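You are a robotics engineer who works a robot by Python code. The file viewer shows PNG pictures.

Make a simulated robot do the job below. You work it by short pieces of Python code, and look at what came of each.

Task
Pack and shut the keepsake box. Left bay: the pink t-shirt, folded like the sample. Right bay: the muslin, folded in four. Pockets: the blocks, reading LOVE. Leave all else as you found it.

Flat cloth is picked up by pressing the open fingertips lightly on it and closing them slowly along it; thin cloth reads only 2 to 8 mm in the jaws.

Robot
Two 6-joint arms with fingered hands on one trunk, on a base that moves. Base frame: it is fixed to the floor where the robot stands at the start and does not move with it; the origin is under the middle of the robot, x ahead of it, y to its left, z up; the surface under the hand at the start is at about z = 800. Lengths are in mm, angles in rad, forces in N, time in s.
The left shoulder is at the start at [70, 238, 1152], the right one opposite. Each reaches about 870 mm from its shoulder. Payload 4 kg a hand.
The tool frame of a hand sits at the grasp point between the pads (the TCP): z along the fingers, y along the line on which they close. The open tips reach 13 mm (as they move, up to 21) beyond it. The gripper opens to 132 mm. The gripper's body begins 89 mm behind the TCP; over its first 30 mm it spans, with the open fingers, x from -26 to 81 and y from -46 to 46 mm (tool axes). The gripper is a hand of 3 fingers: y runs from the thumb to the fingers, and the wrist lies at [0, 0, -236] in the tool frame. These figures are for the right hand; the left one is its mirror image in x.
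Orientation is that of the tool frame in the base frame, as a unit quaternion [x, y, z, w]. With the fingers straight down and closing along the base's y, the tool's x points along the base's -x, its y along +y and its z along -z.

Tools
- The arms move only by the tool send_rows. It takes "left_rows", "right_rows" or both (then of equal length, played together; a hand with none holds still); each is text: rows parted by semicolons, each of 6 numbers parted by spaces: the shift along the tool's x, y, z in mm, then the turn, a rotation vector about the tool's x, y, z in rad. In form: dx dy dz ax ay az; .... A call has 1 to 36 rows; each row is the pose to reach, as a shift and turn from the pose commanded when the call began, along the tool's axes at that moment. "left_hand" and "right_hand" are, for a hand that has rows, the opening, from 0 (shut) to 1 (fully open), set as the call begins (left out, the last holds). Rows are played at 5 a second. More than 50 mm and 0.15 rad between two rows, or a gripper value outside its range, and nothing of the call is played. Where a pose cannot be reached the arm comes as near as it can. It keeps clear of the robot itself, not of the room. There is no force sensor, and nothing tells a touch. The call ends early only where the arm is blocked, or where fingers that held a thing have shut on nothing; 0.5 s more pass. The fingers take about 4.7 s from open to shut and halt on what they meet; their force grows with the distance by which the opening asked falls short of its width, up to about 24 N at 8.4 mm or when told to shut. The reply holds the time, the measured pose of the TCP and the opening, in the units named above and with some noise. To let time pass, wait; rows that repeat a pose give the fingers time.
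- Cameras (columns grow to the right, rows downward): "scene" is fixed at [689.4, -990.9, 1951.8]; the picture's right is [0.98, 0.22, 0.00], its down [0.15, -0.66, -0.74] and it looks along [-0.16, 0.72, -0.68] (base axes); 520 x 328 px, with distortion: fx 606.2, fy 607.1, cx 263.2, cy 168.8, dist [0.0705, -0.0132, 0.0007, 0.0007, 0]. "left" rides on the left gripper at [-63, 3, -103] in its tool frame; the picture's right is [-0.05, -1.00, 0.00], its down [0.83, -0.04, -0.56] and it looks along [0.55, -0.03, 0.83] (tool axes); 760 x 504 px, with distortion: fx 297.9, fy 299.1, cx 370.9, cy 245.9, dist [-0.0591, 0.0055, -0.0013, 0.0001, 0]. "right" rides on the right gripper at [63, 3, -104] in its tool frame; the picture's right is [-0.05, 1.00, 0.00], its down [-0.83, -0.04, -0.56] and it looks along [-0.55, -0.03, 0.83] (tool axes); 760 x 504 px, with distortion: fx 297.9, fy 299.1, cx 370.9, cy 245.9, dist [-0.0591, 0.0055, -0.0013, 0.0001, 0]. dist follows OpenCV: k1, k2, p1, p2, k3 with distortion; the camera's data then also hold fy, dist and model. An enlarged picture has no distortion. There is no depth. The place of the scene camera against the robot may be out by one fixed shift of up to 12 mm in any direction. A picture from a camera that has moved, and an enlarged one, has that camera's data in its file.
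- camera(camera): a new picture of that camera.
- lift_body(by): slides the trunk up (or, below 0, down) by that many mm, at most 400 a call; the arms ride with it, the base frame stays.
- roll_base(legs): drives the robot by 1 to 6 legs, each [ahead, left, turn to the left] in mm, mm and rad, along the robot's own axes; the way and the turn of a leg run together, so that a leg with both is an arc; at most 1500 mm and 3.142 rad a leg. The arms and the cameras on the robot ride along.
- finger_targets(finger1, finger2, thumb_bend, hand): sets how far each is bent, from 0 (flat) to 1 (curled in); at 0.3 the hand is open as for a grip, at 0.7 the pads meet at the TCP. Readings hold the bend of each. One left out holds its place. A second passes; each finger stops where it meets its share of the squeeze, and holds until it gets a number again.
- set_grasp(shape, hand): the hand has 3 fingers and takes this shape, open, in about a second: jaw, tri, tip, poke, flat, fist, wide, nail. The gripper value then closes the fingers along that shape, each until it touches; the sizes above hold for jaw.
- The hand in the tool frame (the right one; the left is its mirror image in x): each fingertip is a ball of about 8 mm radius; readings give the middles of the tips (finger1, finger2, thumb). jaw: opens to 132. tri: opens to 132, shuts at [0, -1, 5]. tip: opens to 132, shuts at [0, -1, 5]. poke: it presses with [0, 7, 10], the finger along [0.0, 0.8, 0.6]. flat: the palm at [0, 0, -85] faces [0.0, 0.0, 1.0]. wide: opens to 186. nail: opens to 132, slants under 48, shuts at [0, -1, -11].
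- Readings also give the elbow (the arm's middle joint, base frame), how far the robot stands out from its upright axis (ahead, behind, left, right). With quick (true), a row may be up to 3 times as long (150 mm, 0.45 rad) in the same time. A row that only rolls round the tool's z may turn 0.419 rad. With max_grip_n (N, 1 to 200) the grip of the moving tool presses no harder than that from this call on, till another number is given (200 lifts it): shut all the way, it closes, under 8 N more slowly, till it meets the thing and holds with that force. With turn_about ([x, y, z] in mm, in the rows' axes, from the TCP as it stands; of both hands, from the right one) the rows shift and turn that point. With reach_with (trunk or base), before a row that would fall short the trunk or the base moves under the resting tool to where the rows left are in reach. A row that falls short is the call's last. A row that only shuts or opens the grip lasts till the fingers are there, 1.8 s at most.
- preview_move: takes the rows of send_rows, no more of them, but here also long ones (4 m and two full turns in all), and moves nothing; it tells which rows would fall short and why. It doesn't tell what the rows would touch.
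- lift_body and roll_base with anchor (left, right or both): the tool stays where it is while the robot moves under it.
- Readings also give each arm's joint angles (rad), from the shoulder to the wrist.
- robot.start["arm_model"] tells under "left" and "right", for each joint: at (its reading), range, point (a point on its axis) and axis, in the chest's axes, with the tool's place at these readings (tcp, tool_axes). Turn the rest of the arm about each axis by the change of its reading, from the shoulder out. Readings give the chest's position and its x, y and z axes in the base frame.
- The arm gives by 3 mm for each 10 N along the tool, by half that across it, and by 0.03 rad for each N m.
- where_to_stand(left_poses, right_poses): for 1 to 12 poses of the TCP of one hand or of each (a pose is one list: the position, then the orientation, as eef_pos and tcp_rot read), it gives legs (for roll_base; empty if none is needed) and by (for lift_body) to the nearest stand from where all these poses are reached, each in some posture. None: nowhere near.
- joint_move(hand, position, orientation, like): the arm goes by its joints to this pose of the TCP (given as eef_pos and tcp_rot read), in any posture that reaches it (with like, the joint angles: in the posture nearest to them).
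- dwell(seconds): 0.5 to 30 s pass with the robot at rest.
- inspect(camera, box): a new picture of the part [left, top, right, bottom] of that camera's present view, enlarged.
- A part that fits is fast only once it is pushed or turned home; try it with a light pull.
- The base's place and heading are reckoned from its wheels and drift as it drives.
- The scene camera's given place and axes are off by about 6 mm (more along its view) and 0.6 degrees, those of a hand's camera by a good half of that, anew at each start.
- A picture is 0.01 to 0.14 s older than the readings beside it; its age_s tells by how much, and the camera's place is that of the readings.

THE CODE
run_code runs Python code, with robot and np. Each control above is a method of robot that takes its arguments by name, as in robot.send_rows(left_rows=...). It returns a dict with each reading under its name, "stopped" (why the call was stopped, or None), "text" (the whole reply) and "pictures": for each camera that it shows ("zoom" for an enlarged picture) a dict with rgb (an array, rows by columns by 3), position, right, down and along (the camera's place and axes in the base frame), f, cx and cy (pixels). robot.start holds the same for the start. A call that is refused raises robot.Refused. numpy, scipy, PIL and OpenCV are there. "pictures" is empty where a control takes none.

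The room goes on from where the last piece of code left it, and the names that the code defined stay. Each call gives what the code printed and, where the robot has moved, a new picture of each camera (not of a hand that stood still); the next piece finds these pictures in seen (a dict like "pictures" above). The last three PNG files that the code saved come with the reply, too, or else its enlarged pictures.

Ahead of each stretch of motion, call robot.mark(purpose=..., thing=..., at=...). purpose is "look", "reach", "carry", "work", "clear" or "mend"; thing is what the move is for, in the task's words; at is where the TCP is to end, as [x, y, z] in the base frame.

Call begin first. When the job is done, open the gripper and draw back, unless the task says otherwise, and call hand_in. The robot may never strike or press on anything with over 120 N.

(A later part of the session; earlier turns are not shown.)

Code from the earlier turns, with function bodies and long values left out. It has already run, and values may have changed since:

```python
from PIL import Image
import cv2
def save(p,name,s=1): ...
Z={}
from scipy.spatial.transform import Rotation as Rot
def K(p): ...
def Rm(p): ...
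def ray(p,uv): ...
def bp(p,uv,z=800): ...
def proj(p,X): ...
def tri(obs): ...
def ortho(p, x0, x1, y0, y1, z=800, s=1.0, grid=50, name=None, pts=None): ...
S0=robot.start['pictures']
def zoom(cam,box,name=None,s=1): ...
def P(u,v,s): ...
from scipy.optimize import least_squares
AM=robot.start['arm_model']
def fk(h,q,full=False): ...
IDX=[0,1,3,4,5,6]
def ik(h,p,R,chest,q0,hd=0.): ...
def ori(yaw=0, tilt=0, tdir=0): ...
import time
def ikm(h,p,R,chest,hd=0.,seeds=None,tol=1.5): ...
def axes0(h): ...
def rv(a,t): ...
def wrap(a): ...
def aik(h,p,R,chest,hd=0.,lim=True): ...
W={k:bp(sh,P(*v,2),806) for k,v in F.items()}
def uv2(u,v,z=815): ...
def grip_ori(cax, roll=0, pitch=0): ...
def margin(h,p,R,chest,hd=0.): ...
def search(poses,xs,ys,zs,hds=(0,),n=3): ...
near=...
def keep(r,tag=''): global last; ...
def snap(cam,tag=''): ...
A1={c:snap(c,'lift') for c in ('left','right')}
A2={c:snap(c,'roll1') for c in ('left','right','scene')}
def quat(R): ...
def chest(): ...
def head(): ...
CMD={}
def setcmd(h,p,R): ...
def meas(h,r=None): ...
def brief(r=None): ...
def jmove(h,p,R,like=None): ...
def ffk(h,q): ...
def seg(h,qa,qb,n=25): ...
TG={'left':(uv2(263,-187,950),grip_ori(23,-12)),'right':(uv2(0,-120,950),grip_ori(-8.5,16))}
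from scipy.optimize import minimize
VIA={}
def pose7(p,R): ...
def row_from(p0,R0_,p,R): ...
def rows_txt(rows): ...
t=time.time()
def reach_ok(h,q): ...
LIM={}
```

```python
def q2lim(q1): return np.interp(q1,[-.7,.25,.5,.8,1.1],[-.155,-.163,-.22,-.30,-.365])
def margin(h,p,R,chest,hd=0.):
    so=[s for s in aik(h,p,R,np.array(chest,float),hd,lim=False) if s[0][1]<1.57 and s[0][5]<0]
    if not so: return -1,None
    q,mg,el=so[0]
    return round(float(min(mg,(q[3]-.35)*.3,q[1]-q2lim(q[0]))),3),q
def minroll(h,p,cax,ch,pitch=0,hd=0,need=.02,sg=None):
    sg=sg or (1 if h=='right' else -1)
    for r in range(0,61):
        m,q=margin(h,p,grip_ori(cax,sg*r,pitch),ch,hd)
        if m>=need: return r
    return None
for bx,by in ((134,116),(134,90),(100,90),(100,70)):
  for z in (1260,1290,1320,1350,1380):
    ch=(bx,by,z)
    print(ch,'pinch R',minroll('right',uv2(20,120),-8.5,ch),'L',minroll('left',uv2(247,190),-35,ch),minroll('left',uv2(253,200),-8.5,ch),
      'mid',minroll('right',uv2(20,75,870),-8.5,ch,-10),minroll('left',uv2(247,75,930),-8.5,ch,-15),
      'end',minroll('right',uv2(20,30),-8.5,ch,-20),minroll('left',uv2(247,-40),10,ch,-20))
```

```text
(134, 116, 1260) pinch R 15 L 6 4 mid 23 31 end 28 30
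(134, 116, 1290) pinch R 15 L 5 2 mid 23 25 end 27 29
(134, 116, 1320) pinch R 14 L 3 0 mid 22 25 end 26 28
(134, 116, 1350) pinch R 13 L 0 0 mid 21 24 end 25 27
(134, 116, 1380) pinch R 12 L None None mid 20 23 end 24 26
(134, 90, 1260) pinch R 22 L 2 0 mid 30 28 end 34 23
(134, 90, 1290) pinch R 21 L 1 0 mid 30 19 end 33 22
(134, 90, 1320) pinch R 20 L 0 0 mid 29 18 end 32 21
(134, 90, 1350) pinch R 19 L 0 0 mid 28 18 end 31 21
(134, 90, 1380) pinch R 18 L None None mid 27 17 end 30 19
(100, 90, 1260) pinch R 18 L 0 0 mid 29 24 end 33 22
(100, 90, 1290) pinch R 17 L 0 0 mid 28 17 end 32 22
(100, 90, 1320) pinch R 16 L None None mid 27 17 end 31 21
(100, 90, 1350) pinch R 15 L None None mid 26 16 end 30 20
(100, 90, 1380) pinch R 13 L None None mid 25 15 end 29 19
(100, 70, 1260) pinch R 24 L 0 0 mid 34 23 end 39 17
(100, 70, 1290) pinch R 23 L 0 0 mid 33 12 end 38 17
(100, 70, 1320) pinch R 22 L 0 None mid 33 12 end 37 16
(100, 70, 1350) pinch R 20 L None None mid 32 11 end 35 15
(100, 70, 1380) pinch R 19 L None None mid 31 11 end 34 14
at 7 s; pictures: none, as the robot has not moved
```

```python
ch2=chest()-[0,0,130]
TG={'left':(uv2(262,178,940),grip_ori(-32,-8,-12)),'right':(uv2(8,112,940),grip_ori(-8.5,17,-5))}
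QB={}
for h in ('left','right'):
    m,qb=margin(h,*TG[h],ch2,head()); QB[h]=qb
    qa=np.array(last[h+'_joint angles'])
    d=seg(h,qa,qb); print(h,m,qb,np.round(d[:3])); print((d[3][::4]+chest()).round().tolist())
    rg=np.array(AM[h]['range']); rg[1,0]=-.1
    def cost(x):
        q=np.zeros(7);q[IDX]=x
        a=seg(h,qa,q,13);b=seg(h,q,qb,13)
        pen=np.maximum(0,rg[IDX,0]+.1-x).sum()+np.maximum(0,x-rg[IDX,1]+.1).sum()
        Ps=np.r_[a[3],b[3]]+chest()
        room=np.maximum(0,Ps[:,0]-850).max()
        if h=='right': room+=np.minimum(np.maximum(0,Ps[:,0]-630),np.maximum(0,1290-Ps[:,2])).max()
        return a[2]+b[2]+10*max(0,a[0]-150)+10*max(0,b[0]-150)+10*max(0,a[1]-25)+10*max(0,b[1]-25)+3000*pen+120*(np.abs(q-qa).sum()+np.abs(qb-q).sum())+10*room
    rs=[minimize(cost,(qa+(qb-qa)*t)[IDX],method='Nelder-Mead',options=dict(maxfev=900)) for t in (.35,.55,.7)]
    s=min(rs,key=lambda r:r.fun); q=np.zeros(7);q[IDX]=s.x; VIA[h]=q
    a=seg(h,qa,q);b=seg(h,q,qb); print('via',q,np.round(a[:3]),np.round(b[:3])); print((a[3][::6]+chest()).round().tolist(),(b[3][::6]+chest()).round().tolist())
```

```text
left 0.025 [ 0.54 -0.21  0.    1.37  0.04 -1.8  -0.46] [ 437.    0. 1445.]
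[[446.0, 443.0, 1458.0], [591.0, 380.0, 1538.0], [692.0, 452.0, 1658.0], [769.0, 616.0, 1630.0], [831.0, 679.0, 1413.0], [831.0, 516.0, 1163.0], [720.0, 216.0, 1070.0]]
via [-0.1   0.    0.    1.74 -0.35  0.66 -1.16] [ 67.   0. 371.] [150.  14. 432.]
[[446.0, 443.0, 1458.0], [520.0, 373.0, 1433.0], [587.0, 339.0, 1427.0], [651.0, 335.0, 1384.0], [694.0, 304.0, 1290.0]] [[694.0, 304.0, 1290.0], [800.0, 336.0, 1210.0], [837.0, 324.0, 1119.0], [804.0, 272.0, 1062.0], [720.0, 216.0, 1070.0]]
right 0.043 [ 0.21 -0.12  0.    1.87  0.17 -1.94  0.23] [ 280.    3. 1059.]
[[514.0, -362.0, 1459.0], [647.0, -267.0, 1440.0], [741.0, -261.0, 1493.0], [792.0, -343.0, 1467.0], [797.0, -373.0, 1305.0], [740.0, -246.0, 1122.0], [618.0, -26.0, 1070.0]]
via [ 0.03  1.15  0.    2.4   0.17 -0.79  1.57] [104.   0. 454.] [150.   0. 540.]
[[514.0, -362.0, 1459.0], [610.0, -213.0, 1427.0], [669.0, -136.0, 1484.0], [707.0, -161.0, 1504.0], [704.0, -199.0, 1422.0]] [[704.0, -199.0, 1422.0], [723.0, -265.0, 1332.0], [713.0, -256.0, 1213.0], [677.0, -167.0, 1112.0], [618.0, -26.0, 1070.0]]
at 7 s; pictures: none, as the robot has not moved
```

```python
print('lid top L',tri([(A2['right'],(535,260)),(S0['scene'],(402.5,171.5))]))
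print('lid top R',tri([(A2['right'],(298,270)),(A1['right'],(369,321))]))
h='right'; qa=np.array(last[h+'_joint angles']); qb=QB[h]
rg=np.array(AM[h]['range']); rg[1,0]=-.15
def cost(x):
    q=np.zeros(7);q[IDX]=x
    a=seg(h,qa,q,13);b=seg(h,q,qb,13)
    pen=np.maximum(0,rg[IDX,0]+.1-x).sum()+np.maximum(0,x-rg[IDX,1]+.1).sum()
    Ps=np.r_[a[3],b[3]]+chest()
    d=np.sqrt(np.maximum(0,740-Ps[:,0])**2+np.maximum(0,Ps[:,2]-1170)**2+np.maximum(0,Ps[:,1]+97)**2)
    room=np.maximum(0,140-d).max()
    return a[2]+b[2]+10*max(0,a[0]-150)+10*max(0,b[0]-150)+10*max(0,a[1]-25)+10*max(0,b[1]-25)+3000*pen+120*(np.abs(q-qa).sum()+np.abs(qb-q).sum())+20*room
rs=[minimize(cost,x0,method='Nelder-Mead',options=dict(maxfev=1200)) for x0 in ([-.4,0,2.1,-.3,-.2,.5],[-.4,.5,2.3,-.3,.3,1.],(qa+(qb-qa)*.6)[IDX])]
for s in sorted(rs,key=lambda r:-r.fun):
    q=np.zeros(7);q[IDX]=s.x; VIA[h]=q
    a=seg(h,qa,q);b=seg(h,q,qb); print(round(s.fun),'via',q,np.round(a[:3]),np.round(b[:3])); print((a[3][::6]+chest()).round().tolist(),(b[3][::6]+chest()).round().tolist())
```

```text
lid top L (array([ 760.94,  -96.05, 1159.56]), [1.3390956006644568, 1.3390956006644479])
lid top R (array([ 761.98, -501.35, 1160.22]), [0.6382602210165056, 0.6382602210164241])
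3812 via [ 0.02 -0.47  0.    1.89  0.05 -0.16  1.63] [ 61.   0. 534.] [ 81.   0. 331.]
[[514.0, -362.0, 1459.0], [613.0, -212.0, 1380.0], [688.0, -143.0, 1406.0], [749.0, -134.0, 1367.0], [778.0, -22.0, 1291.0]] [[778.0, -22.0, 1291.0], [785.0, 9.0, 1216.0], [756.0, 21.0, 1145.0], [696.0, 9.0, 1092.0], [618.0, -26.0, 1070.0]]
2554 via [-1.01  0.26  0.    1.9  -0.3   0.09  1.72] [151.   0. 680.] [118.  25. 415.]
[[514.0, -362.0, 1459.0], [564.0, -251.0, 1283.0], [565.0, -169.0, 1169.0], [519.0, -156.0, 1053.0], [373.0, -154.0, 925.0]] [[373.0, -154.0, 925.0], [469.0, -183.0, 900.0], [544.0, -161.0, 911.0], [598.0, -97.0, 967.0], [618.0, -26.0, 1070.0]]
2207 via [-0.7   0.    0.    2.41  0.34 -0.51  0.11] [137.   0. 559.] [ 29.  25. 157.]
[[514.0, -362.0, 1459.0], [575.0, -173.0, 1335.0], [614.0, -94.0, 1332.0], [625.0, -118.0, 1257.0], [555.0, -83.0, 1144.0]] [[555.0, -83.0, 1144.0], [586.0, -63.0, 1087.0], [607.0, -46.0, 1052.0], [618.0, -33.0, 1046.0], [618.0, -26.0, 1070.0]]
at 7 s; pictures: none, as the robot has not moved
```

```python
def jq(h,q):
    p,R,_,_=ffk(h,q); Rb=rv((0,0,1),head())
    return jmove(h,Rb@p+chest(),Rb@R,q)
robot.mark(purpose='reach',thing='pink t-shirt',at=(TG['left'][0]+[0,0,130]).tolist())
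jq('left',VIA['left']); brief()
jmove('left',TG['left'][0]+[0,0,130],TG['left'][1],QB['left']); brief()
```

```text
Traceback (most recent call last):
  File "code25", line 6, in <module>
    jq('left',VIA['left']); brief()
    ~~^^^^^^^^^^^^^^^^^^^^
  File "code25", line 4, in jq
    return jmove(h,Rb@p+chest(),Rb@R,q)
  File "code17", line 16, in jmove
    r=keep(robot.joint_move(hand=h,position=[float(x) for x in p],orientation=quat(R),like=[float(x) for x in like]),'jm'+h)
           ~~~~~~~~~~~~~~~~^^^^^^^^^^^^^^^^^^^^^^^^^^^^^^^^^^^^^^^^^^^^^^^^^^^^^^^^^^^^^^^^^^^^^^^^^^^^^^^^^^^^^^^^^
Refused: it found no way there; nothing moved
at 7 s; pictures: scene
```

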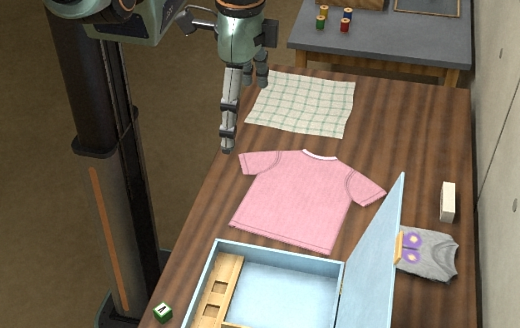

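```python
print(reach_ok('left',VIA['left'])); print(reach_ok('left',QB['left'])); print(reach_ok('right',VIA['right'])); print(reach_ok('right',QB['right']))
try:
    jmove('left',TG['left'][0]+[0,0,130],TG['left'][1],QB['left']); brief()
except robot.Refused as e: print('refused',e)
```

```text
left hand would fall short: row 1 (row 1: the arm can't take that pose from this posture; short by 243.0 mm and 2.234 rad; another posture of the arm reaches the last pose; with reach_with the robot looks for a place from which the rows are in reach)
left hand would fall short: row 1 (row 1: joint 2 at its end (1 is at the shoulder); short by 510.0 mm and 2.094 rad; another posture of the arm reaches the last pose; with reach_with the robot looks for a place from which the rows are in reach)
right hand would fall short: row 1 (row 1: the arm can't take that pose from this posture; short by 356.0 mm and 1.78 rad; another posture of the arm reaches the last pose; with reach_with the robot looks for a place from which the rows are in reach)
right hand would fall short: row 1 (row 1: joint 2 at its end (1 is at the shoulder); short by 252.0 mm and 0.82 rad; another posture of the arm reaches the last pose; with reach_with the robot looks for a place from which the rows are in reach)
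t 15.0 stopped None base [129.6, 115.2, -0.002] chest [133.1, 113.6, 1471.7]
  left [ 720.1  214.9 1069.4] w 131.8 err [-0.01 -0.08 -0.6 ] [-1.  2.  3.] q [0.543, -0.202, 0.0, 1.375, 0.049, -1.801, -0.461] tips [[-12.5, 74.3, 5.4], [11.8, 74.0, 4.9], [0.3, -75.1, 3.3]]
  right [ 513.8 -364.2 1458. ] w 131.8  q [0.18, 2.173, 0.0, 1.758, -0.949, 1.642, 1.724] tips [[11.4, 73.4, 5.0], [-12.0, 73.7, 5.1], [0.4, -74.4, 4.5]]
at 15 s; pictures: scene, left
```

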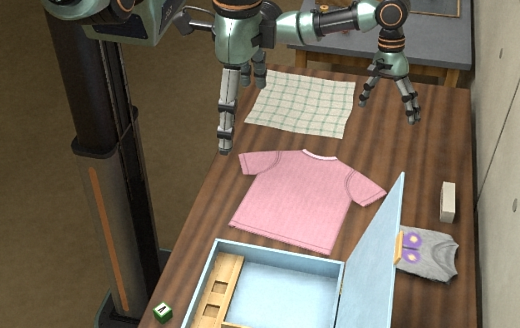

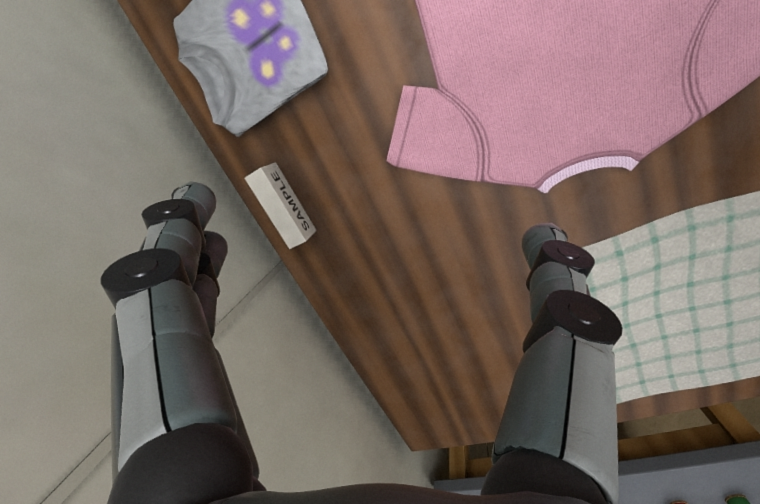

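```python
B1=snap('left','L1070')
Z['sampL']=zoom('left',[150,0,350,140])
pR=np.array([470,-70,1090.]);RR=grip_ori(-8.5,17,-5)
print(margin('right',pR,RR,chest(),head()))
robot.mark(purpose='reach',thing='pink t-shirt',at=pR.tolist())
try:
    jmove('right',pR,RR); brief()
except robot.Refused as e: print('refused',e)
save(Z['sampL'],'a.png')
```

```text
(-0.018, array([-0.2 ,  0.1 ,  0.  ,  2.4 ,  0.42, -2.02,  0.38]))
t 22.4 stopped None base [129.6, 115.2, -0.002] chest [132.9, 114.8, 1471.0]
  left [ 719.9  215.4 1069.3] w 131.8 err [-0.21  0.42 -0.7 ] [-1.  2.  3.] q [0.545, -0.204, 0.0, 1.375, 0.047, -1.803, -0.461] tips [[-12.5, 74.3, 5.4], [11.8, 74.0, 4.9], [0.3, -75.1, 3.3]]
  right [ 470.   -70.9 1088.8] w 131.8 err [ 0.  -0.9 -1.2] [ 2. -1.  1.] q [-0.201, 0.131, 0.0, 2.405, 0.45, -2.012, 0.405] tips [[11.4, 73.4, 5.0], [-12.0, 73.7, 5.1], [0.4, -74.4, 4.5]]
at 22 s; pictures: scene, right, a.png
```

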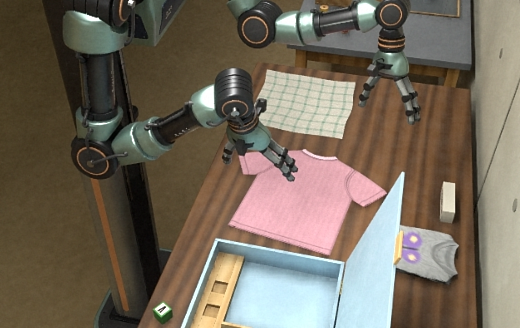

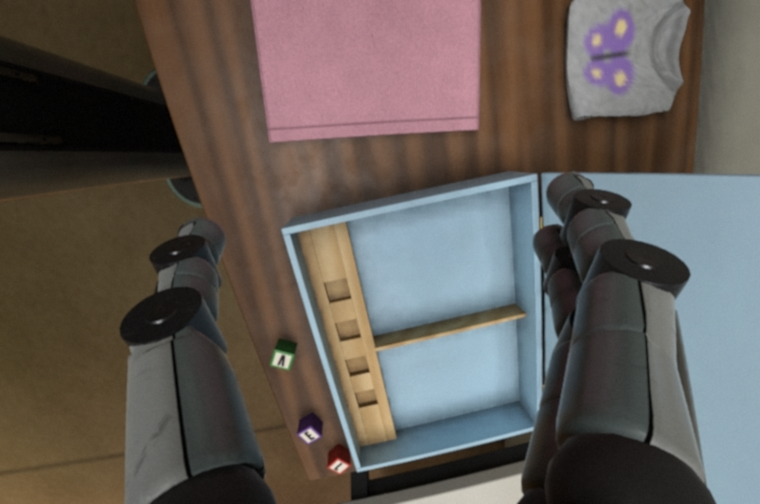

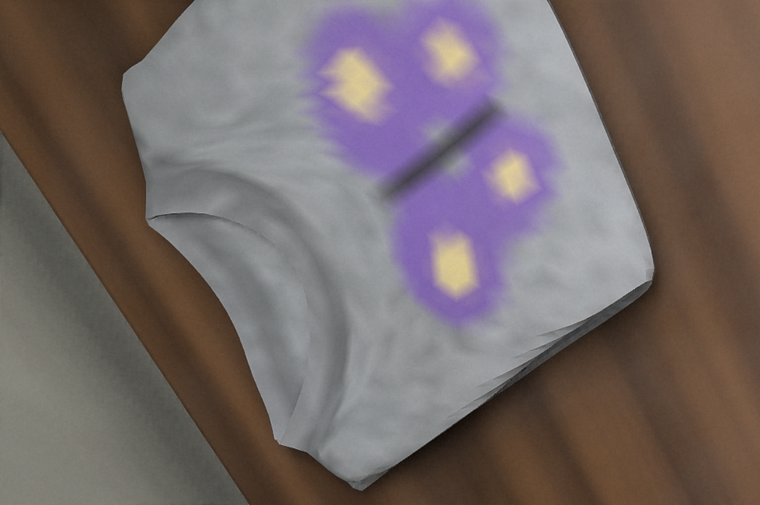

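```python
B2=snap('right','R1090')
Z['sampR']=zoom('right',[540,0,730,130])
VIEWS=[('scene',S0['scene'],0),('right',S0['right'],0),('left',S0['left'],0),('right',A1['right'],0),('left',A1['left'],0),('right',A2['right'],1),('left',A2['left'],1),('left',B1,1),('right',B2,1),
       ('scene',Z['shirt'],0),('scene',Z['muslin'],0),('scene',Z['s1'],0),('right',Z['box'],0),('right',Z['r1'],0),('left',Z['l1'],0)]
PT={k:W[k].copy() for k in ('hemN','hemF','cufNu','cufNl','cufFu','cufFl','pitF')}
PT.update(m1=[314,718,804],m2=[616,708,804],m3=[611,408,804],m4=[309,422,804],
  b1=[367,-97,866],b2=[367,-500,866],b3=[673,-97,866],b4=[673,-500,866],lidL=[761,-96,1160],lidR=[762,-501,1160])
PT={k:np.array(v,float) for k,v in PT.items()}
tiles=[];cand=[]
for vi,(c,p,g) in enumerate(VIEWS):
    gray=cv2.cvtColor(p['rgb'],cv2.COLOR_RGB2GRAY)
    for k,X in PT.items():
        u=proj(p,X); v=(X-p['position']); v/=np.linalg.norm(v)
        if v@p['along']<.5 or not(4<u[0]<gray.shape[1]-4 and 4<u[1]<gray.shape[0]-4): continue
        cand.append((vi,k,u))
def tile(p,u,r,s,mark=None,label=''):
    M=np.array([[s,0,-(u[0]-r)*s],[0,s,-(u[1]-r)*s]],float)
    t=cv2.warpAffine(p['rgb'],M,(int(2*r*s),int(2*r*s)),flags=cv2.INTER_CUBIC)
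    if mark is not None:
        m=M@[mark[0],mark[1],1]; cv2.circle(t,(int(round(m[0])),int(round(m[1]))),2,(255,0,0),-1)
    cv2.putText(t,label,(1,10),0,.35,(255,255,0),1); return t
def sheet(ts,n,name):
    while len(ts)%n: ts=ts+[np.zeros_like(ts[0])]
    Image.fromarray(np.vstack([np.hstack(ts[i:i+n]) for i in range(0,len(ts),n)])).save(name)
def corner(p,u,R=5,w=3):
    gray=cv2.cvtColor(p['rgb'],cv2.COLOR_RGB2GRAY).astype(np.float32)
    e=cv2.cornerMinEigenVal(cv2.GaussianBlur(gray,(0,0),.8 if R<8 else 1.5),3 if R<8 else 7)
    x0,y0=max(0,int(u[0])-R),max(0,int(u[1])-R)
    sub=e[y0:int(u[1])+R+1,x0:int(u[0])+R+1]; j,i=np.unravel_index(sub.argmax(),sub.shape)
    c=np.array([[[x0+i,y0+j]]],np.float32)
    return cv2.cornerSubPix(gray,c,(w,w),(-1,-1),(3,40,.01))[0,0].astype(float)
OBS=[]
for n,(vi,k,u) in enumerate(cand):
    p=VIEWS[vi][1]; z=vi>=9; R=int(min(26,max(5,p['f']/np.linalg.norm(PT[k]-p['position'])*9))) if z else 5
    c=corner(p,u,R,6 if z else 3); OBS.append((vi,k,c)); tiles.append(tile(p,c,24 if z else 12,2 if z else 4,c,'%d %s'%(n,k)))
sheet(tiles,14,'a.png'); print(len(OBS))
ortho(Z['sampR'],720,960,-100,120,825,3,grid=20,name='b.png');
```

```text
108
at 22 s; pictures: a.png, b.png
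```

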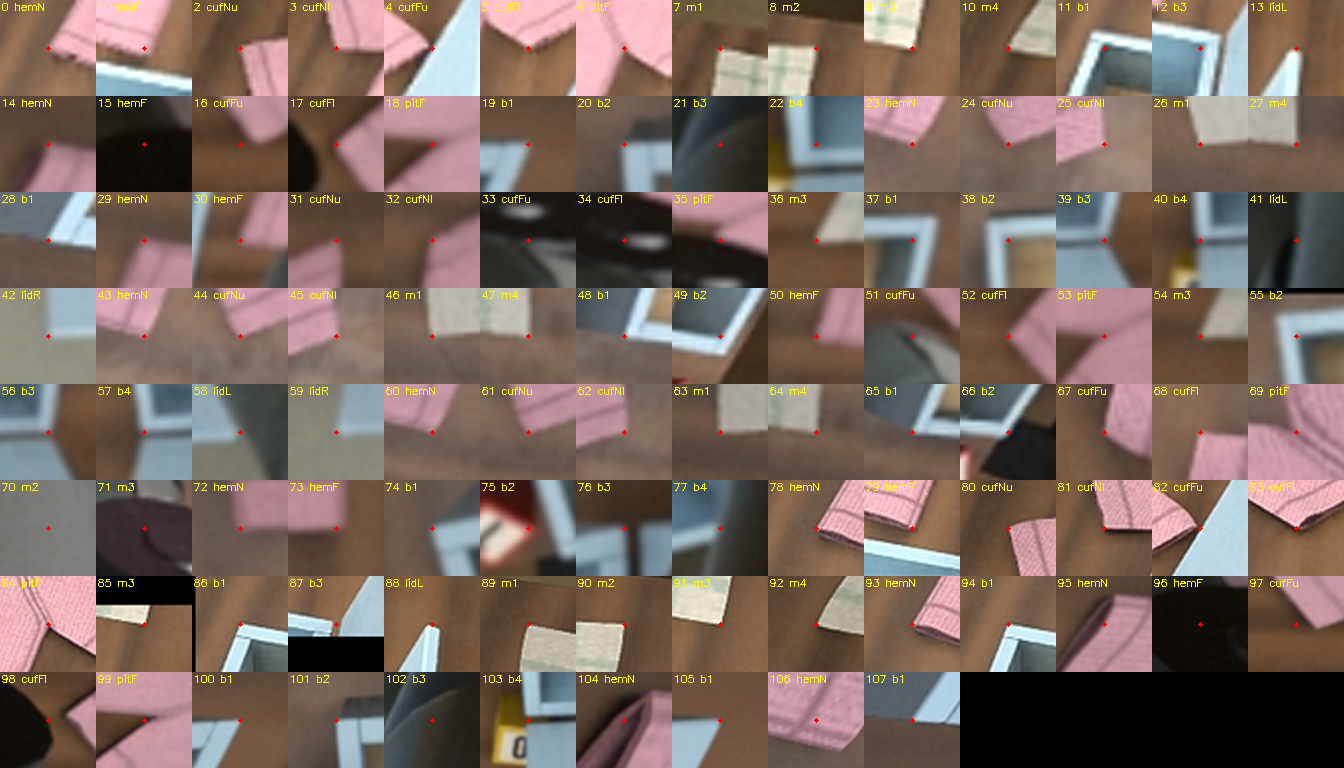

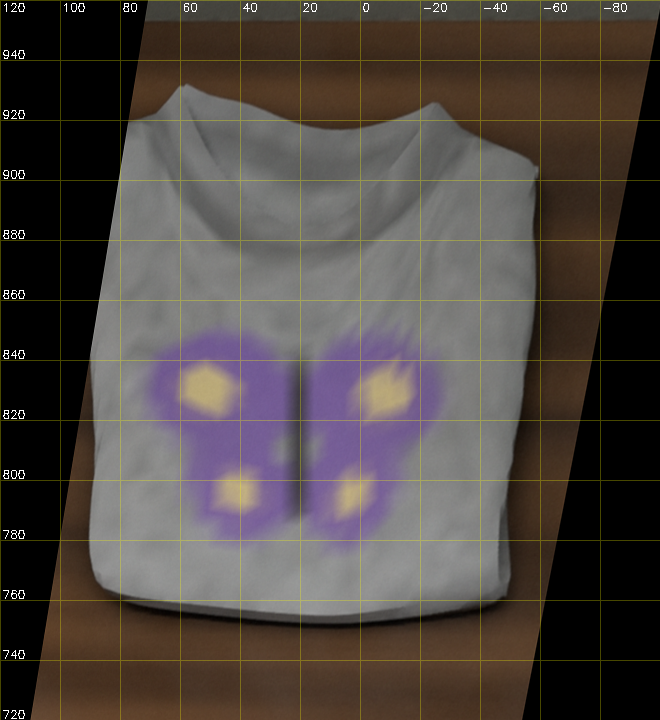

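```python
good=[0,2,3,5,6,7,8,9,10,14,17,18,19,23,24,25,26,27,28,29,30,31,32,36,42,43,44,45,46,47,48,49,50,52,53,54,59,60,61,62,63,64,65,66,67,68,69,72,73,74,78,79,80,81,83,84,86,89,90,91,92,93,94,97,100,105,107]
GO=[OBS[i] for i in good]+[(14,'hemN',np.array(P(394,322,1.3))),(13,'hemN',np.array(P(674,229,1.3))),(9,'cufFu',np.array(P(909,295,2))),(1,'b2',OBS[20][2])]
CAL={c:np.zeros(6) for c in ('scene','left','right')}
def fix(p,c,cal=None,drift=None):
    cal=CAL[c] if cal is None else cal
    R=Rm(p); q=dict(p)
    pos=np.array(p['position'],float)+R.T@cal[:3]; R=Rot.from_rotvec(cal[3:]/1000).as_matrix()@R
    if drift is not None and c!='scene':
        Rd=rv((0,0,1),drift[2]/1000); pos=Rd@pos+[drift[0],drift[1],0]; R=R@Rd.T
    q['position']=pos;q['right'],q['down'],q['along']=R
    return q
def runBA(VIEWS,GO,PT,ng,x0=None,dsig=(2,2,2)):
    names=sorted({k for _,k,_ in GO}); cams=['scene','left','right']
    def unpack(x):
        return {c:x[6*i:6*i+6] for i,c in enumerate(cams)},np.r_[np.zeros(3),x[18:18+3*ng]].reshape(-1,3),dict(zip(names,x[18+3*ng:].reshape(-1,3)))
    def f(x):
        cal,dr,X=unpack(x); out=[]
        for vi,(c,p,g) in enumerate(VIEWS):
            ob=[(k,u) for v,k,u in GO if v==vi]
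            if not ob: continue
            q=fix(p,c,cal[c],dr[g]); sc=(606 if c=='scene' else 298)/p['f']
            out.append(((proj(q,np.array([X[k] for k,_ in ob]))-np.array([u for _,u in ob]))*sc/.4).ravel())
        out+=[cal['scene']/[8,8,10,7,7,7],cal['left']/[2,2,2,4,4,4],cal['right']/[2,2,2,4,4,4],(np.diff(dr,axis=0)/dsig).ravel()]
        return np.concatenate(out)
    x0=np.r_[np.concatenate([CAL[c] for c in cams]),np.zeros(3*ng),np.concatenate([PT[k] for k in names])]
    s=least_squares(f,x0,loss='soft_l1',max_nfev=40)
    cov=np.linalg.inv(s.jac.T@s.jac); sd=unpack(np.sqrt(np.diag(cov)))
    cal,dr,X=unpack(s.x); print('rms',np.sqrt(np.mean(s.fun**2)))
    for c in cams: print(c,cal[c],sd[0][c])
    print(dr)
    for k in names: print(k,X[k],sd[2][k],sum(1 for o in GO if o[1]==k))
    return cal,dr,X
cal,dr,X=runBA(VIEWS,GO,PT,1)
```

```text
rms 1.0784737709587873
scene [ -0.73  -3.06 -17.11   2.63   1.1    0.89] [4.6  4.82 5.05 2.72 2.86 2.81]
left [-1.72 -1.92 -0.81  5.59 -1.67 -0.29] [1.05 1.49 1.64 1.13 1.62 1.82]
right [-3.71 -1.26  1.6   4.62  2.77 -2.32] [1.12 1.13 1.88 1.57 1.65 2.21]
[[ 0.    0.    0.  ]
 [ 0.19  0.4  -0.23]]
b1 [368.64 -99.81 864.9 ] [0.68 0.79 1.74] 10
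b2 [ 367.74 -506.06  862.27] [1.07 0.97 3.11] 3
cufFl [701.03 143.31 803.04] [0.79 1.45 2.11] 5
cufFu [759.08 209.1  796.7 ] [0.89 1.7  2.18] 3
cufNl [360.35 190.75 805.38] [0.93 0.94 2.05] 6
cufNu [325.97 268.93 803.55] [1.01 0.93 2.1 ] 6
hemF [635.84 -37.59 798.97] [0.98 0.81 2.53] 4
hemN [369.7   -0.66 806.24] [0.71 0.84 1.77] 11
lidR [ 757.69 -508.02 1165.97] [3.88 1.29 3.87] 2
m1 [308.61 725.41 799.71] [1.8  2.   2.82] 5
m2 [609.45 828.37 722.66] [7.26e+06 1.63e+08 1.11e+08] 2
m3 [608.53 420.27 793.42] [1.35 4.31 4.26] 4
m4 [303.93 422.66 802.67] [1.26 1.11 2.48] 5
pitF [668.23 166.56 799.16] [0.82 1.48 2.26] 5
at 22 s; pictures: none, as the robot has not moved
```

```python
for c in CAL: CAL[c]=cal[c].copy()
from scipy.spatial.transform import Slerp
from scipy.interpolate import PchipInterpolator, CubicSpline
def ease(t): return .5-.5*np.cos(np.pi*t)
def spline(keys,n,ts=None,ez=True):
    # keys: list of (p,R) with the start first; gives n poses after the start
    Ps=np.array([k[0] for k in keys],float); Rs=Rot.from_matrix(np.array([k[1] for k in keys]))
    if ts is None:
        d=np.linalg.norm(np.diff(Ps,axis=0),axis=1)+150*(Rs[1:]*Rs[:-1].inv()).magnitude()+1e-3
        ts=np.r_[0,np.cumsum(d)]/d.sum()
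    ts=np.array(ts,float); ts[-1]=1
    s=np.arange(1,n+1)/n
    if ez: s=.35*s+.65*ease(s)
    s=np.clip(s,0,1)
    pp=PchipInterpolator(ts,Ps)(s); rr=Slerp(ts,Rs)(s).as_matrix()
    return list(zip(pp,rr))
def check(paths,verbose=True):
    ok=True
    for h,pa in paths.items():
        prev=CMD[h]; ms=[];st=[];an=[]
        for p,R in pa:
            ms.append(margin(h,p,R,chest(),head())[0]); st.append(np.linalg.norm(p-prev[0])); an.append(Rot.from_matrix(R@prev[1].T).magnitude()); prev=(p,R)
        if verbose: print(h,'n',len(pa),'min margin',min(ms),'at',int(np.argmin(ms)),'step',round(max(st),1),round(max(an),3))
        ok&=max(st)<50 and max(an)<.15
    return ok
def kwrows(paths): return {h+'_rows':rows_txt([row_from(*CMD[h],p,R) for p,R in pa]) for h,pa in paths.items()}
def preview(paths):
    tx=robot.preview_move(**kwrows(paths))['text']; bad='fall short' in tx and 'would fall short' in tx
    if bad: print(tx)
    return not bad
def go(paths,grip={},tag='',force=False,**kw):
    assert check(paths),'step too long'
    if not preview(paths) and not force: raise RuntimeError('falls short')
    k=kwrows(paths); k.update({h+'_hand':float(np.clip(w/132,0,1)) for h,w in grip.items()}); k.update(kw)
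    r=keep(robot.send_rows(**k),tag)
    for h,pa in paths.items():
        setcmd(h,*pa[-1])
        if r['stopped']: setcmd(h,*meas(h))
    brief(); return r
def sync(hs=('left','right')):
    for h in hs: setcmd(h,*meas(h))
def body(by,**kw):
    r=keep(robot.lift_body(by=by,**kw),'lift'); sync(); brief(); return r
robot.mark(purpose='reach',thing='pink t-shirt',at=uv2(247,190,870).tolist())
body(-130)
pa={'left':spline([CMD['left'],(uv2(249,188,868),grip_ori(-35,-3,-4))],17),
    'right':spline([CMD['right'],(uv2(16,118,868),grip_ori(-8.5,16,-2))],17)}
check(pa); print(preview(pa))
```

```text
t 24.6 stopped None base [129.6, 115.2, -0.002] chest [132.4, 114.9, 1341.5]
  left [719.9 215.5 940.8] w 131.8 err [0. 0. 0.] [0. 0. 0.] q [0.546, -0.204, 0.0, 1.377, 0.047, -1.805, -0.461] tips [[-12.5, 74.3, 5.4], [11.8, 74.0, 4.9], [0.3, -75.1, 3.3]]
  right [470.1 -70.9 959.8] w 131.8 err [0. 0. 0.] [0. 0. 0.] q [-0.199, 0.133, 0.0, 2.407, 0.452, -2.012, 0.407] tips [[11.4, 73.4, 5.0], [-12.0, 73.7, 5.1], [0.4, -74.4, 4.5]]
left n 17 min margin -0.001 at 13 step 6.0 0.014
right n 17 min margin -0.005 at 0 step 15.1 0.005
True
at 25 s; pictures: scene, right, left
```

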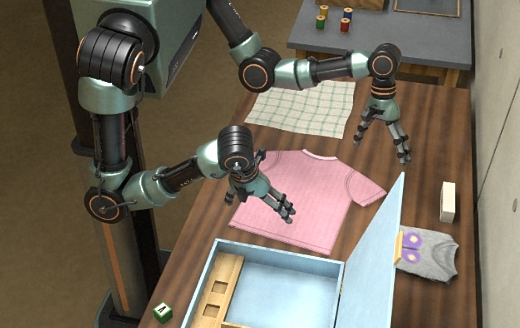

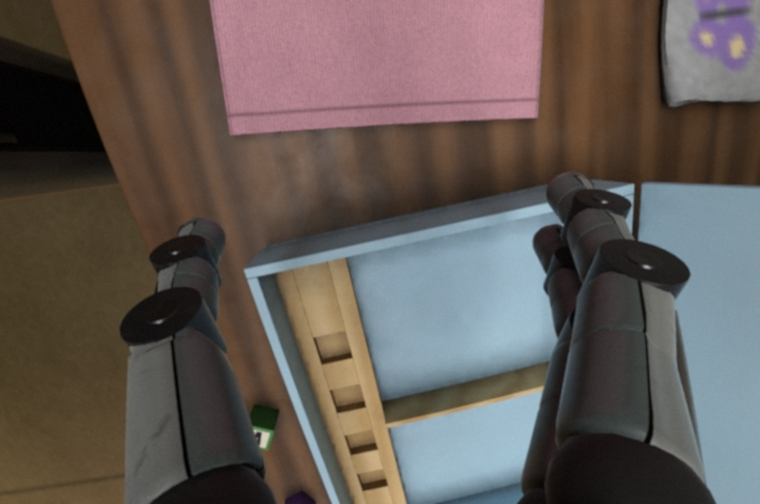

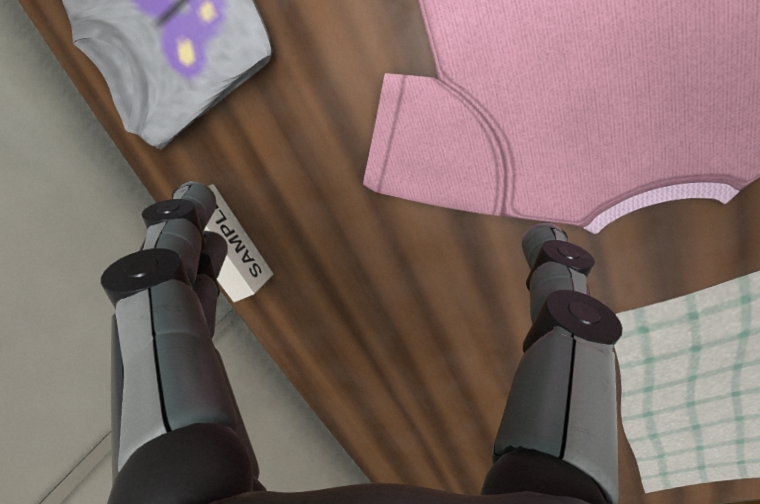

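```python
C1={c:snap(c,'z950') for c in ('left','right')}
C1z={'left':zoom('left',[340,40,640,240]),'right':zoom('right',[440,70,600,170])}
go(pa,{'left':40,'right':40},'pre far')
C2={c:snap(c,'z868') for c in ('left','right')}
```

```text
left n 17 min margin -0.001 at 13 step 6.0 0.014
right n 17 min margin -0.005 at 0 step 15.1 0.005
t 28.5 stopped None base [129.6, 115.2, -0.002] chest [133.5, 115.0, 1341.5]
  left [728.1 200.9 866.7] w 38.6 err [ 0.02  0.25 -1.3 ] [-1. -3. -1.] q [0.623, -0.26, 0.0, 1.014, -0.133, -1.607, -0.473] tips [[-12.2, 28.3, 4.8], [11.5, 27.3, 4.7], [-0.6, -29.5, 3.8]]
  right [624.2 -19.  867.3] w 39.4 err [-0.32  0.49 -0.7 ] [ 3. -4.  3.] q [0.199, -0.122, 0.0, 1.656, 0.155, -1.768, 0.195] tips [[12.0, 28.4, 4.9], [-12.4, 27.3, 4.8], [0.0, -29.8, 4.3]]
at 29 s; pictures: scene, right, left, 132_zoom.png, 133_zoom.png
```

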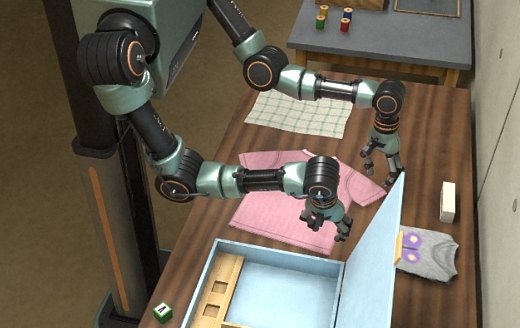

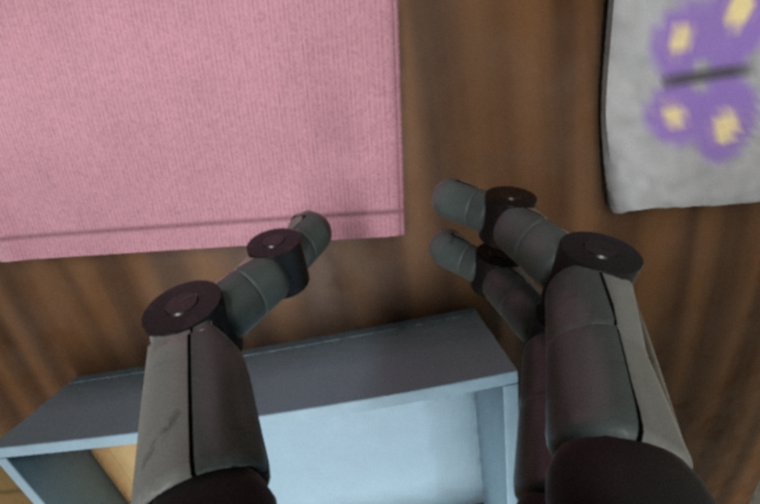

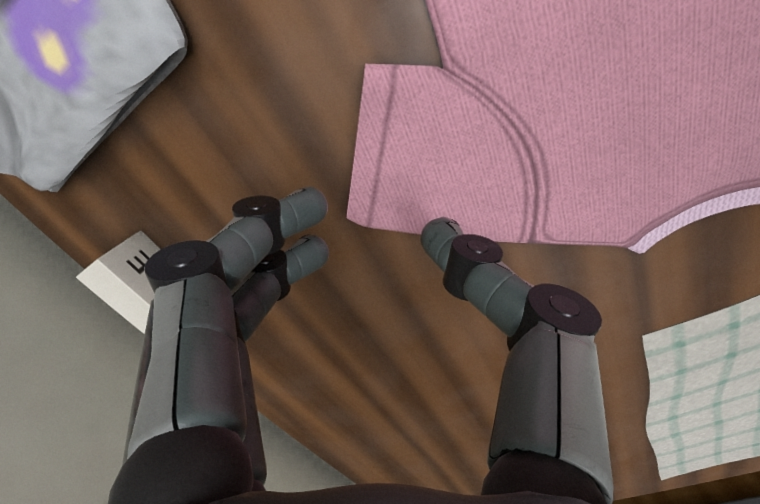

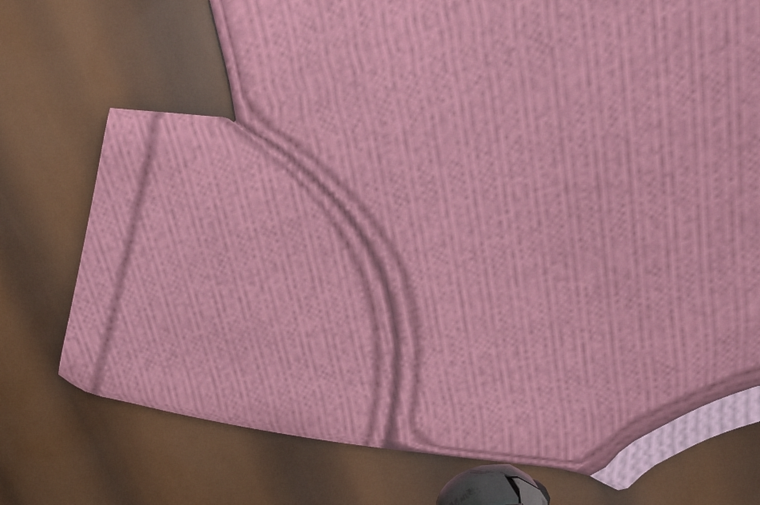

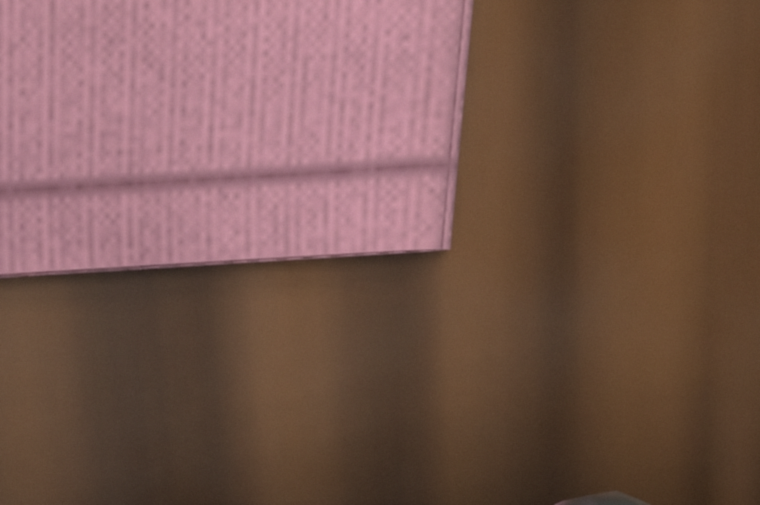

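```python
C2z={'left':zoom('left',[270,150,490,290]),'right':zoom('right',[280,160,500,290])}
def tipsW(h,r=None):
    r=r or last; p,R=meas(h,r); return np.array(r[h+'_fingertips'])@R.T+p
for h,nm in (('left','a.png'),('right','b.png')):
    im=C2z[h]['rgb'].copy()
    for col,q in (((255,0,0),C2z[h]),((0,255,0),fix(C2z[h],h))):
        for t in tipsW(h):
            u=proj(q,t); d=(t-q['position'])@q['along']
            cv2.circle(im,(int(u[0]),int(u[1])),int(8*q['f']/d),col,1)
    save(im,nm,1.5)
def planez(pa,pb,ca,cb,box,zs=np.arange(790,816,1.)):
    out=[]
    for z in zs:
        ims=[cv2.cvtColor(ortho(fix(p,c),*box,z,1.5,grid=0),cv2.COLOR_RGB2GRAY).astype(np.float32) for p,c in ((pa,ca),(pb,cb))]
        ims=[cv2.GaussianBlur(i,(0,0),1.2)-cv2.GaussianBlur(i,(0,0),8) for i in ims]
        out.append(np.corrcoef(ims[0].ravel(),ims[1].ravel())[0,1])
    i=int(np.argmax(out)); return zs[i],round(out[i],3)
print('R wood',planez(C1['right'],C2['right'],'right','right',(650,740,5,60)),planez(B2,C2['right'],'right','right',(650,740,5,60)))
print('R wood2',planez(C1['right'],C2['right'],'right','right',(450,540,-80,-40)))
print('R cloth',planez(C1['right'],C2['right'],'right','right',(480,560,-18,40)))
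print('L wood',planez(C1['left'],C2['left'],'left','left',(700,790,90,135)),planez(B1,C2['left'],'left','left',(700,790,90,135)))
print('L cloth',planez(C1['left'],C2['left'],'left','left',(620,700,180,230)),planez(B1,C2['left'],'left','left',(620,700,180,230)))
```

```text
R wood (np.float64(800.0), np.float64(0.136)) (np.float64(798.0), np.float64(0.793))
R wood2 (np.float64(790.0), np.float64(0.144))
R cloth (np.float64(810.0), np.float64(0.888))
L wood (np.float64(807.0), np.float64(0.274)) (np.float64(815.0), np.float64(0.264))
L cloth (np.float64(802.0), np.float64(0.978)) (np.float64(801.0), np.float64(0.971))
at 29 s; pictures: a.png, b.png
```

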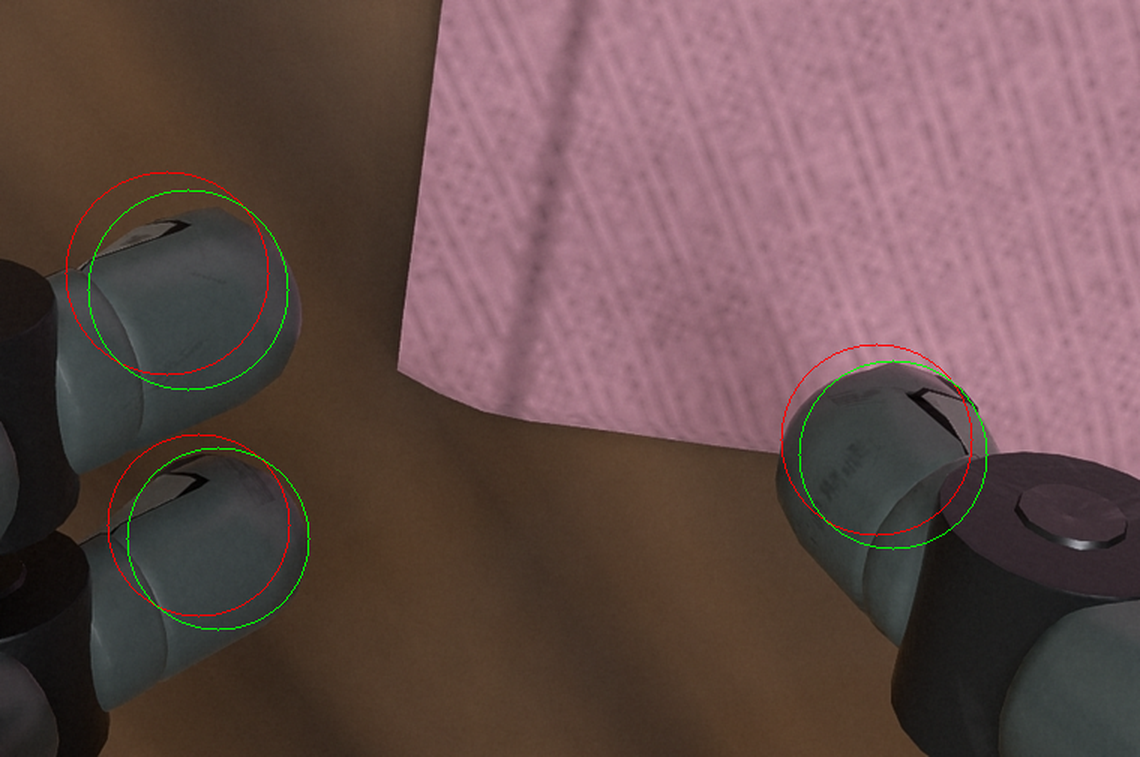

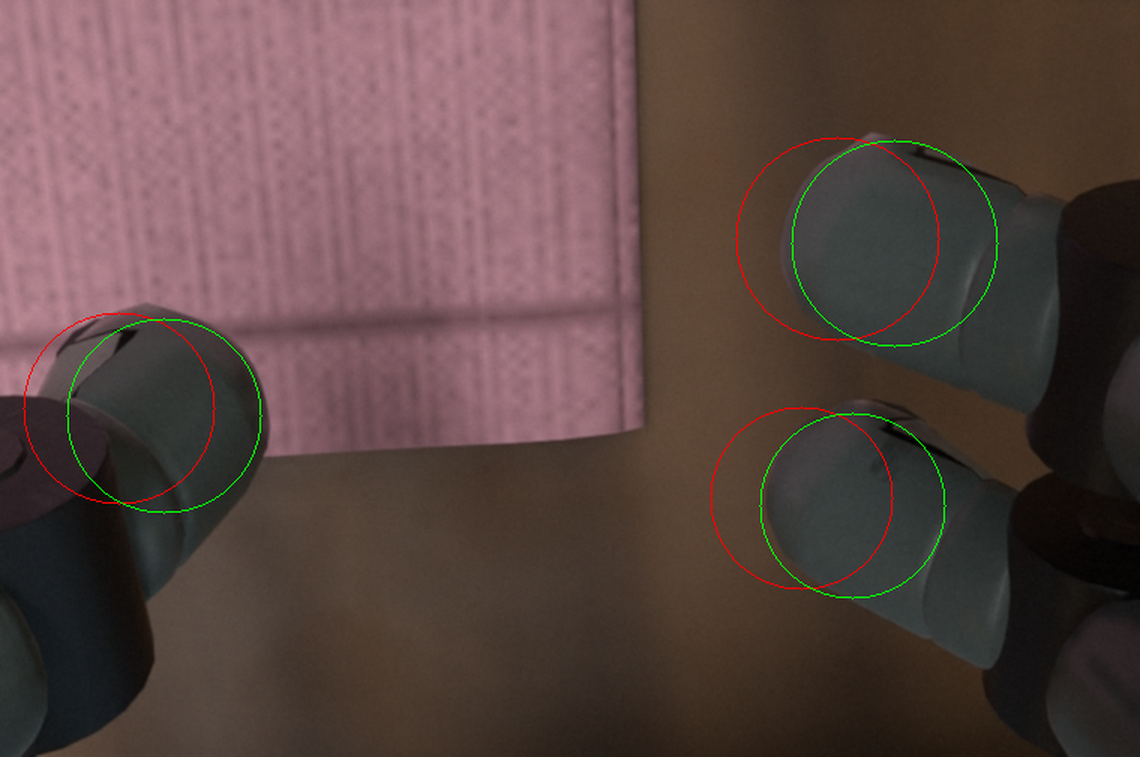

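```python
fr=lambda p:fix(p,'right'); fl=lambda p:fix(p,'left')
print('hemF',tri([(fr(C1z['right']),(449.5,248.5)),(fr(C2z['right']),P(645,428,1.5))]))
print('hemF st',tri([(fr(C1z['right']),(457,162)),(fr(C2z['right']),P(642,309,1.5))]))
print('cufFu',tri([(fl(C1z['left']),(58.5,374.5)),(fl(C2z['left']),P(398,370,1.5))]))
print('cuf st',tri([(fl(C1z['left']),(94,393)),(fl(C2z['left']),P(509,415,1.5))]))
for z in (800,804):
    print(z,bp(fr(C2z['right']),P(645,428,1.5),z),bp(fl(C2z['left']),P(398,370,1.5),z),bp(fl(C2['left']),(365,64.5),z))
ortho(fr(C2['right']),500,720,-110,90,803,4,grid=20,name='a.png');
ortho(fl(C2['left']),580,800,110,340,803,4,grid=20,name='b.png');
```

```text
hemF (array([637.83, -38.93, 804.25]), [0.9491801881373014, 0.9491801881372103])
hemF st (array([639.63, -23.83, 804.86]), [1.372595347222098, 1.3725953472221657])
cufFu (array([758.41, 209.05, 800.89]), [0.3565569344809131, 0.3565569344806446])
cuf st (array([749.1 , 220.79, 802.62]), [0.2974866226890144, 0.29748662268913817])
800 [638.64 -41.09 800.  ] [759.13 209.26 800.  ] [702.31 142.76 800.  ]
804 [638.31 -39.89 804.  ] [757.56 207.97 804.  ] [702.05 143.   804.  ]
at 29 s; pictures: a.png, b.png
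```

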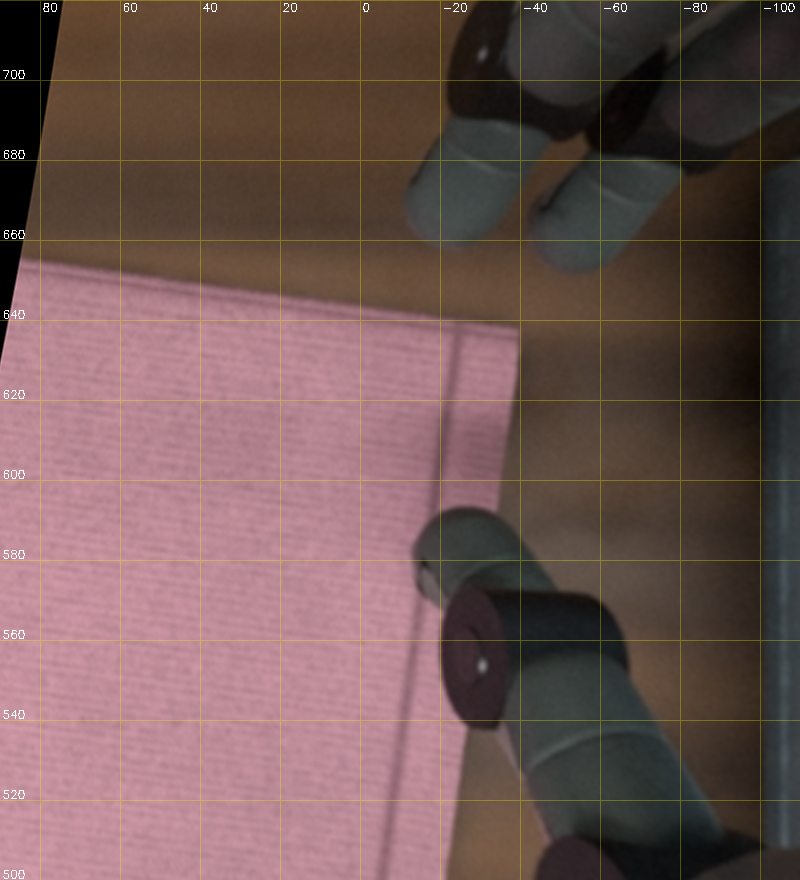

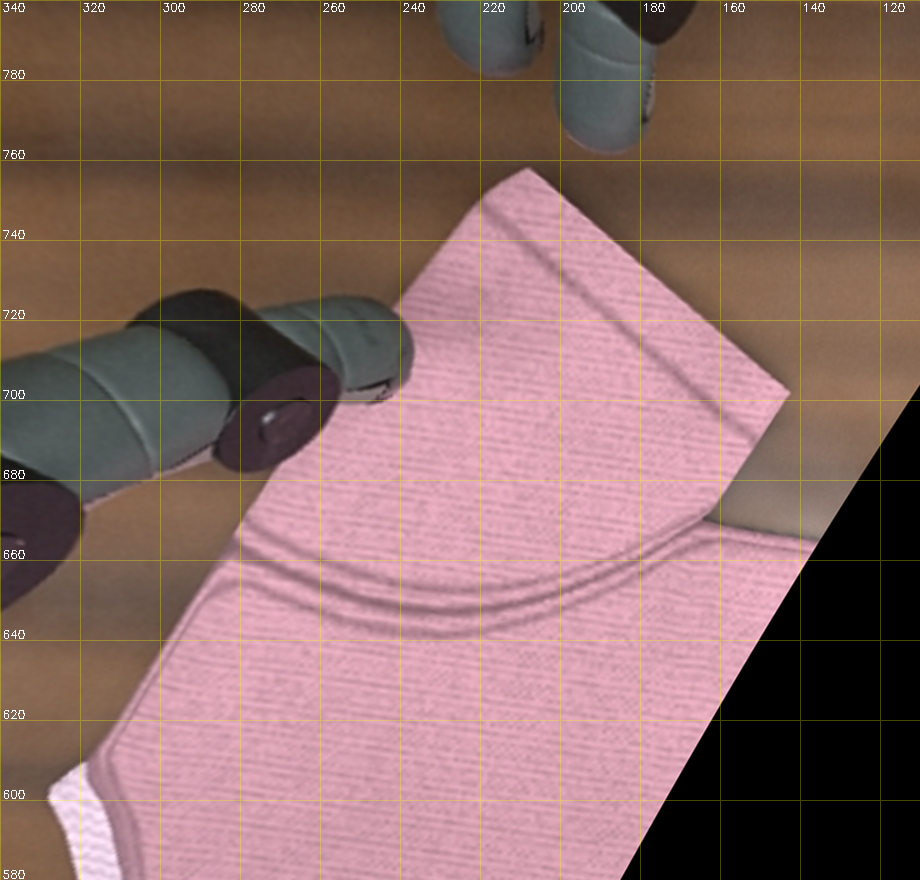

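```python
TZ=799.5
def tips_tool(h,w):
    s=1 if h=='right' else -1
    return np.array([[12*s,w/2+8.2,4.9],[-12*s,w/2+8.2,4.9],[0,-w/2-9.5,4.1]])
def pinch_pose(h,edge,cax,roll,w,outer='fingers',out=3,zf=None,zt=None,press=2.,t=3.):
    # the outer side stands on the table 'out' mm beyond the edge, the inner one on cloth of thickness t
    if zf is None: zf,zt=(TZ,TZ+t) if outer=='fingers' else (TZ+t,TZ)
    T=tips_tool(h,w); best=None
    for pit in np.arange(-30,30,.1):
        R=grip_ori(cax,roll,pit); Q=T@R.T; e=abs((Q[2,2]-Q[:2,2].min())-(zt-zf))
        if best is None or e<best[0]: best=(e,pit,R,Q)
    _,pit,R,Q=best; n=np.array([np.cos(np.radians(cax)),np.sin(np.radians(cax)),0])
    ref=Q[:2].mean(0)+0 if outer=='fingers' else Q[2]
    p=np.array([edge[0],edge[1],0])+(out if outer=='fingers' else -out)*n-[ref[0],ref[1],0]
    p[2]=zf+8-press-Q[:2,2].min()
    return p,R,pit
pL,RL,a=pinch_pose('left',(736.6,183.8),-40,-3,30); print(pL,a,margin('left',pL,RL,chest(),head()))
e=uv2(22,134); pR,RR,a=pinch_pose('right',e,-8.5,13,30); print(e,pR,a,margin('right',pR,RR,chest(),head()))
pa={'left':spline([CMD['left'],(pL+[0,0,18],RL),(pL,RL)],10,ts=[0,.6,1]),'right':spline([CMD['right'],(pR+[0,0,18],RR),(pR,RR)],10,ts=[0,.6,1])}
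check(pa);print(preview(pa))
```

```text
[721.42 196.87 811.79] 1.9000000000004533 (0.042, array([ 0.78, -0.25,  0.  ,  0.57, -0.15, -1.42, -0.48]))
[641.23 -15.92 815.  ] [621.04 -14.01 812.73] -0.5999999999995822 (0.01, array([ 0.2 , -0.15,  0.  ,  1.48,  0.07, -1.63,  0.18]))
left n 10 min margin -0.003 at 0 step 8.2 0.03
right n 10 min margin 0.004 at 5 step 7.9 0.013
True
at 29 s; pictures: scene
```

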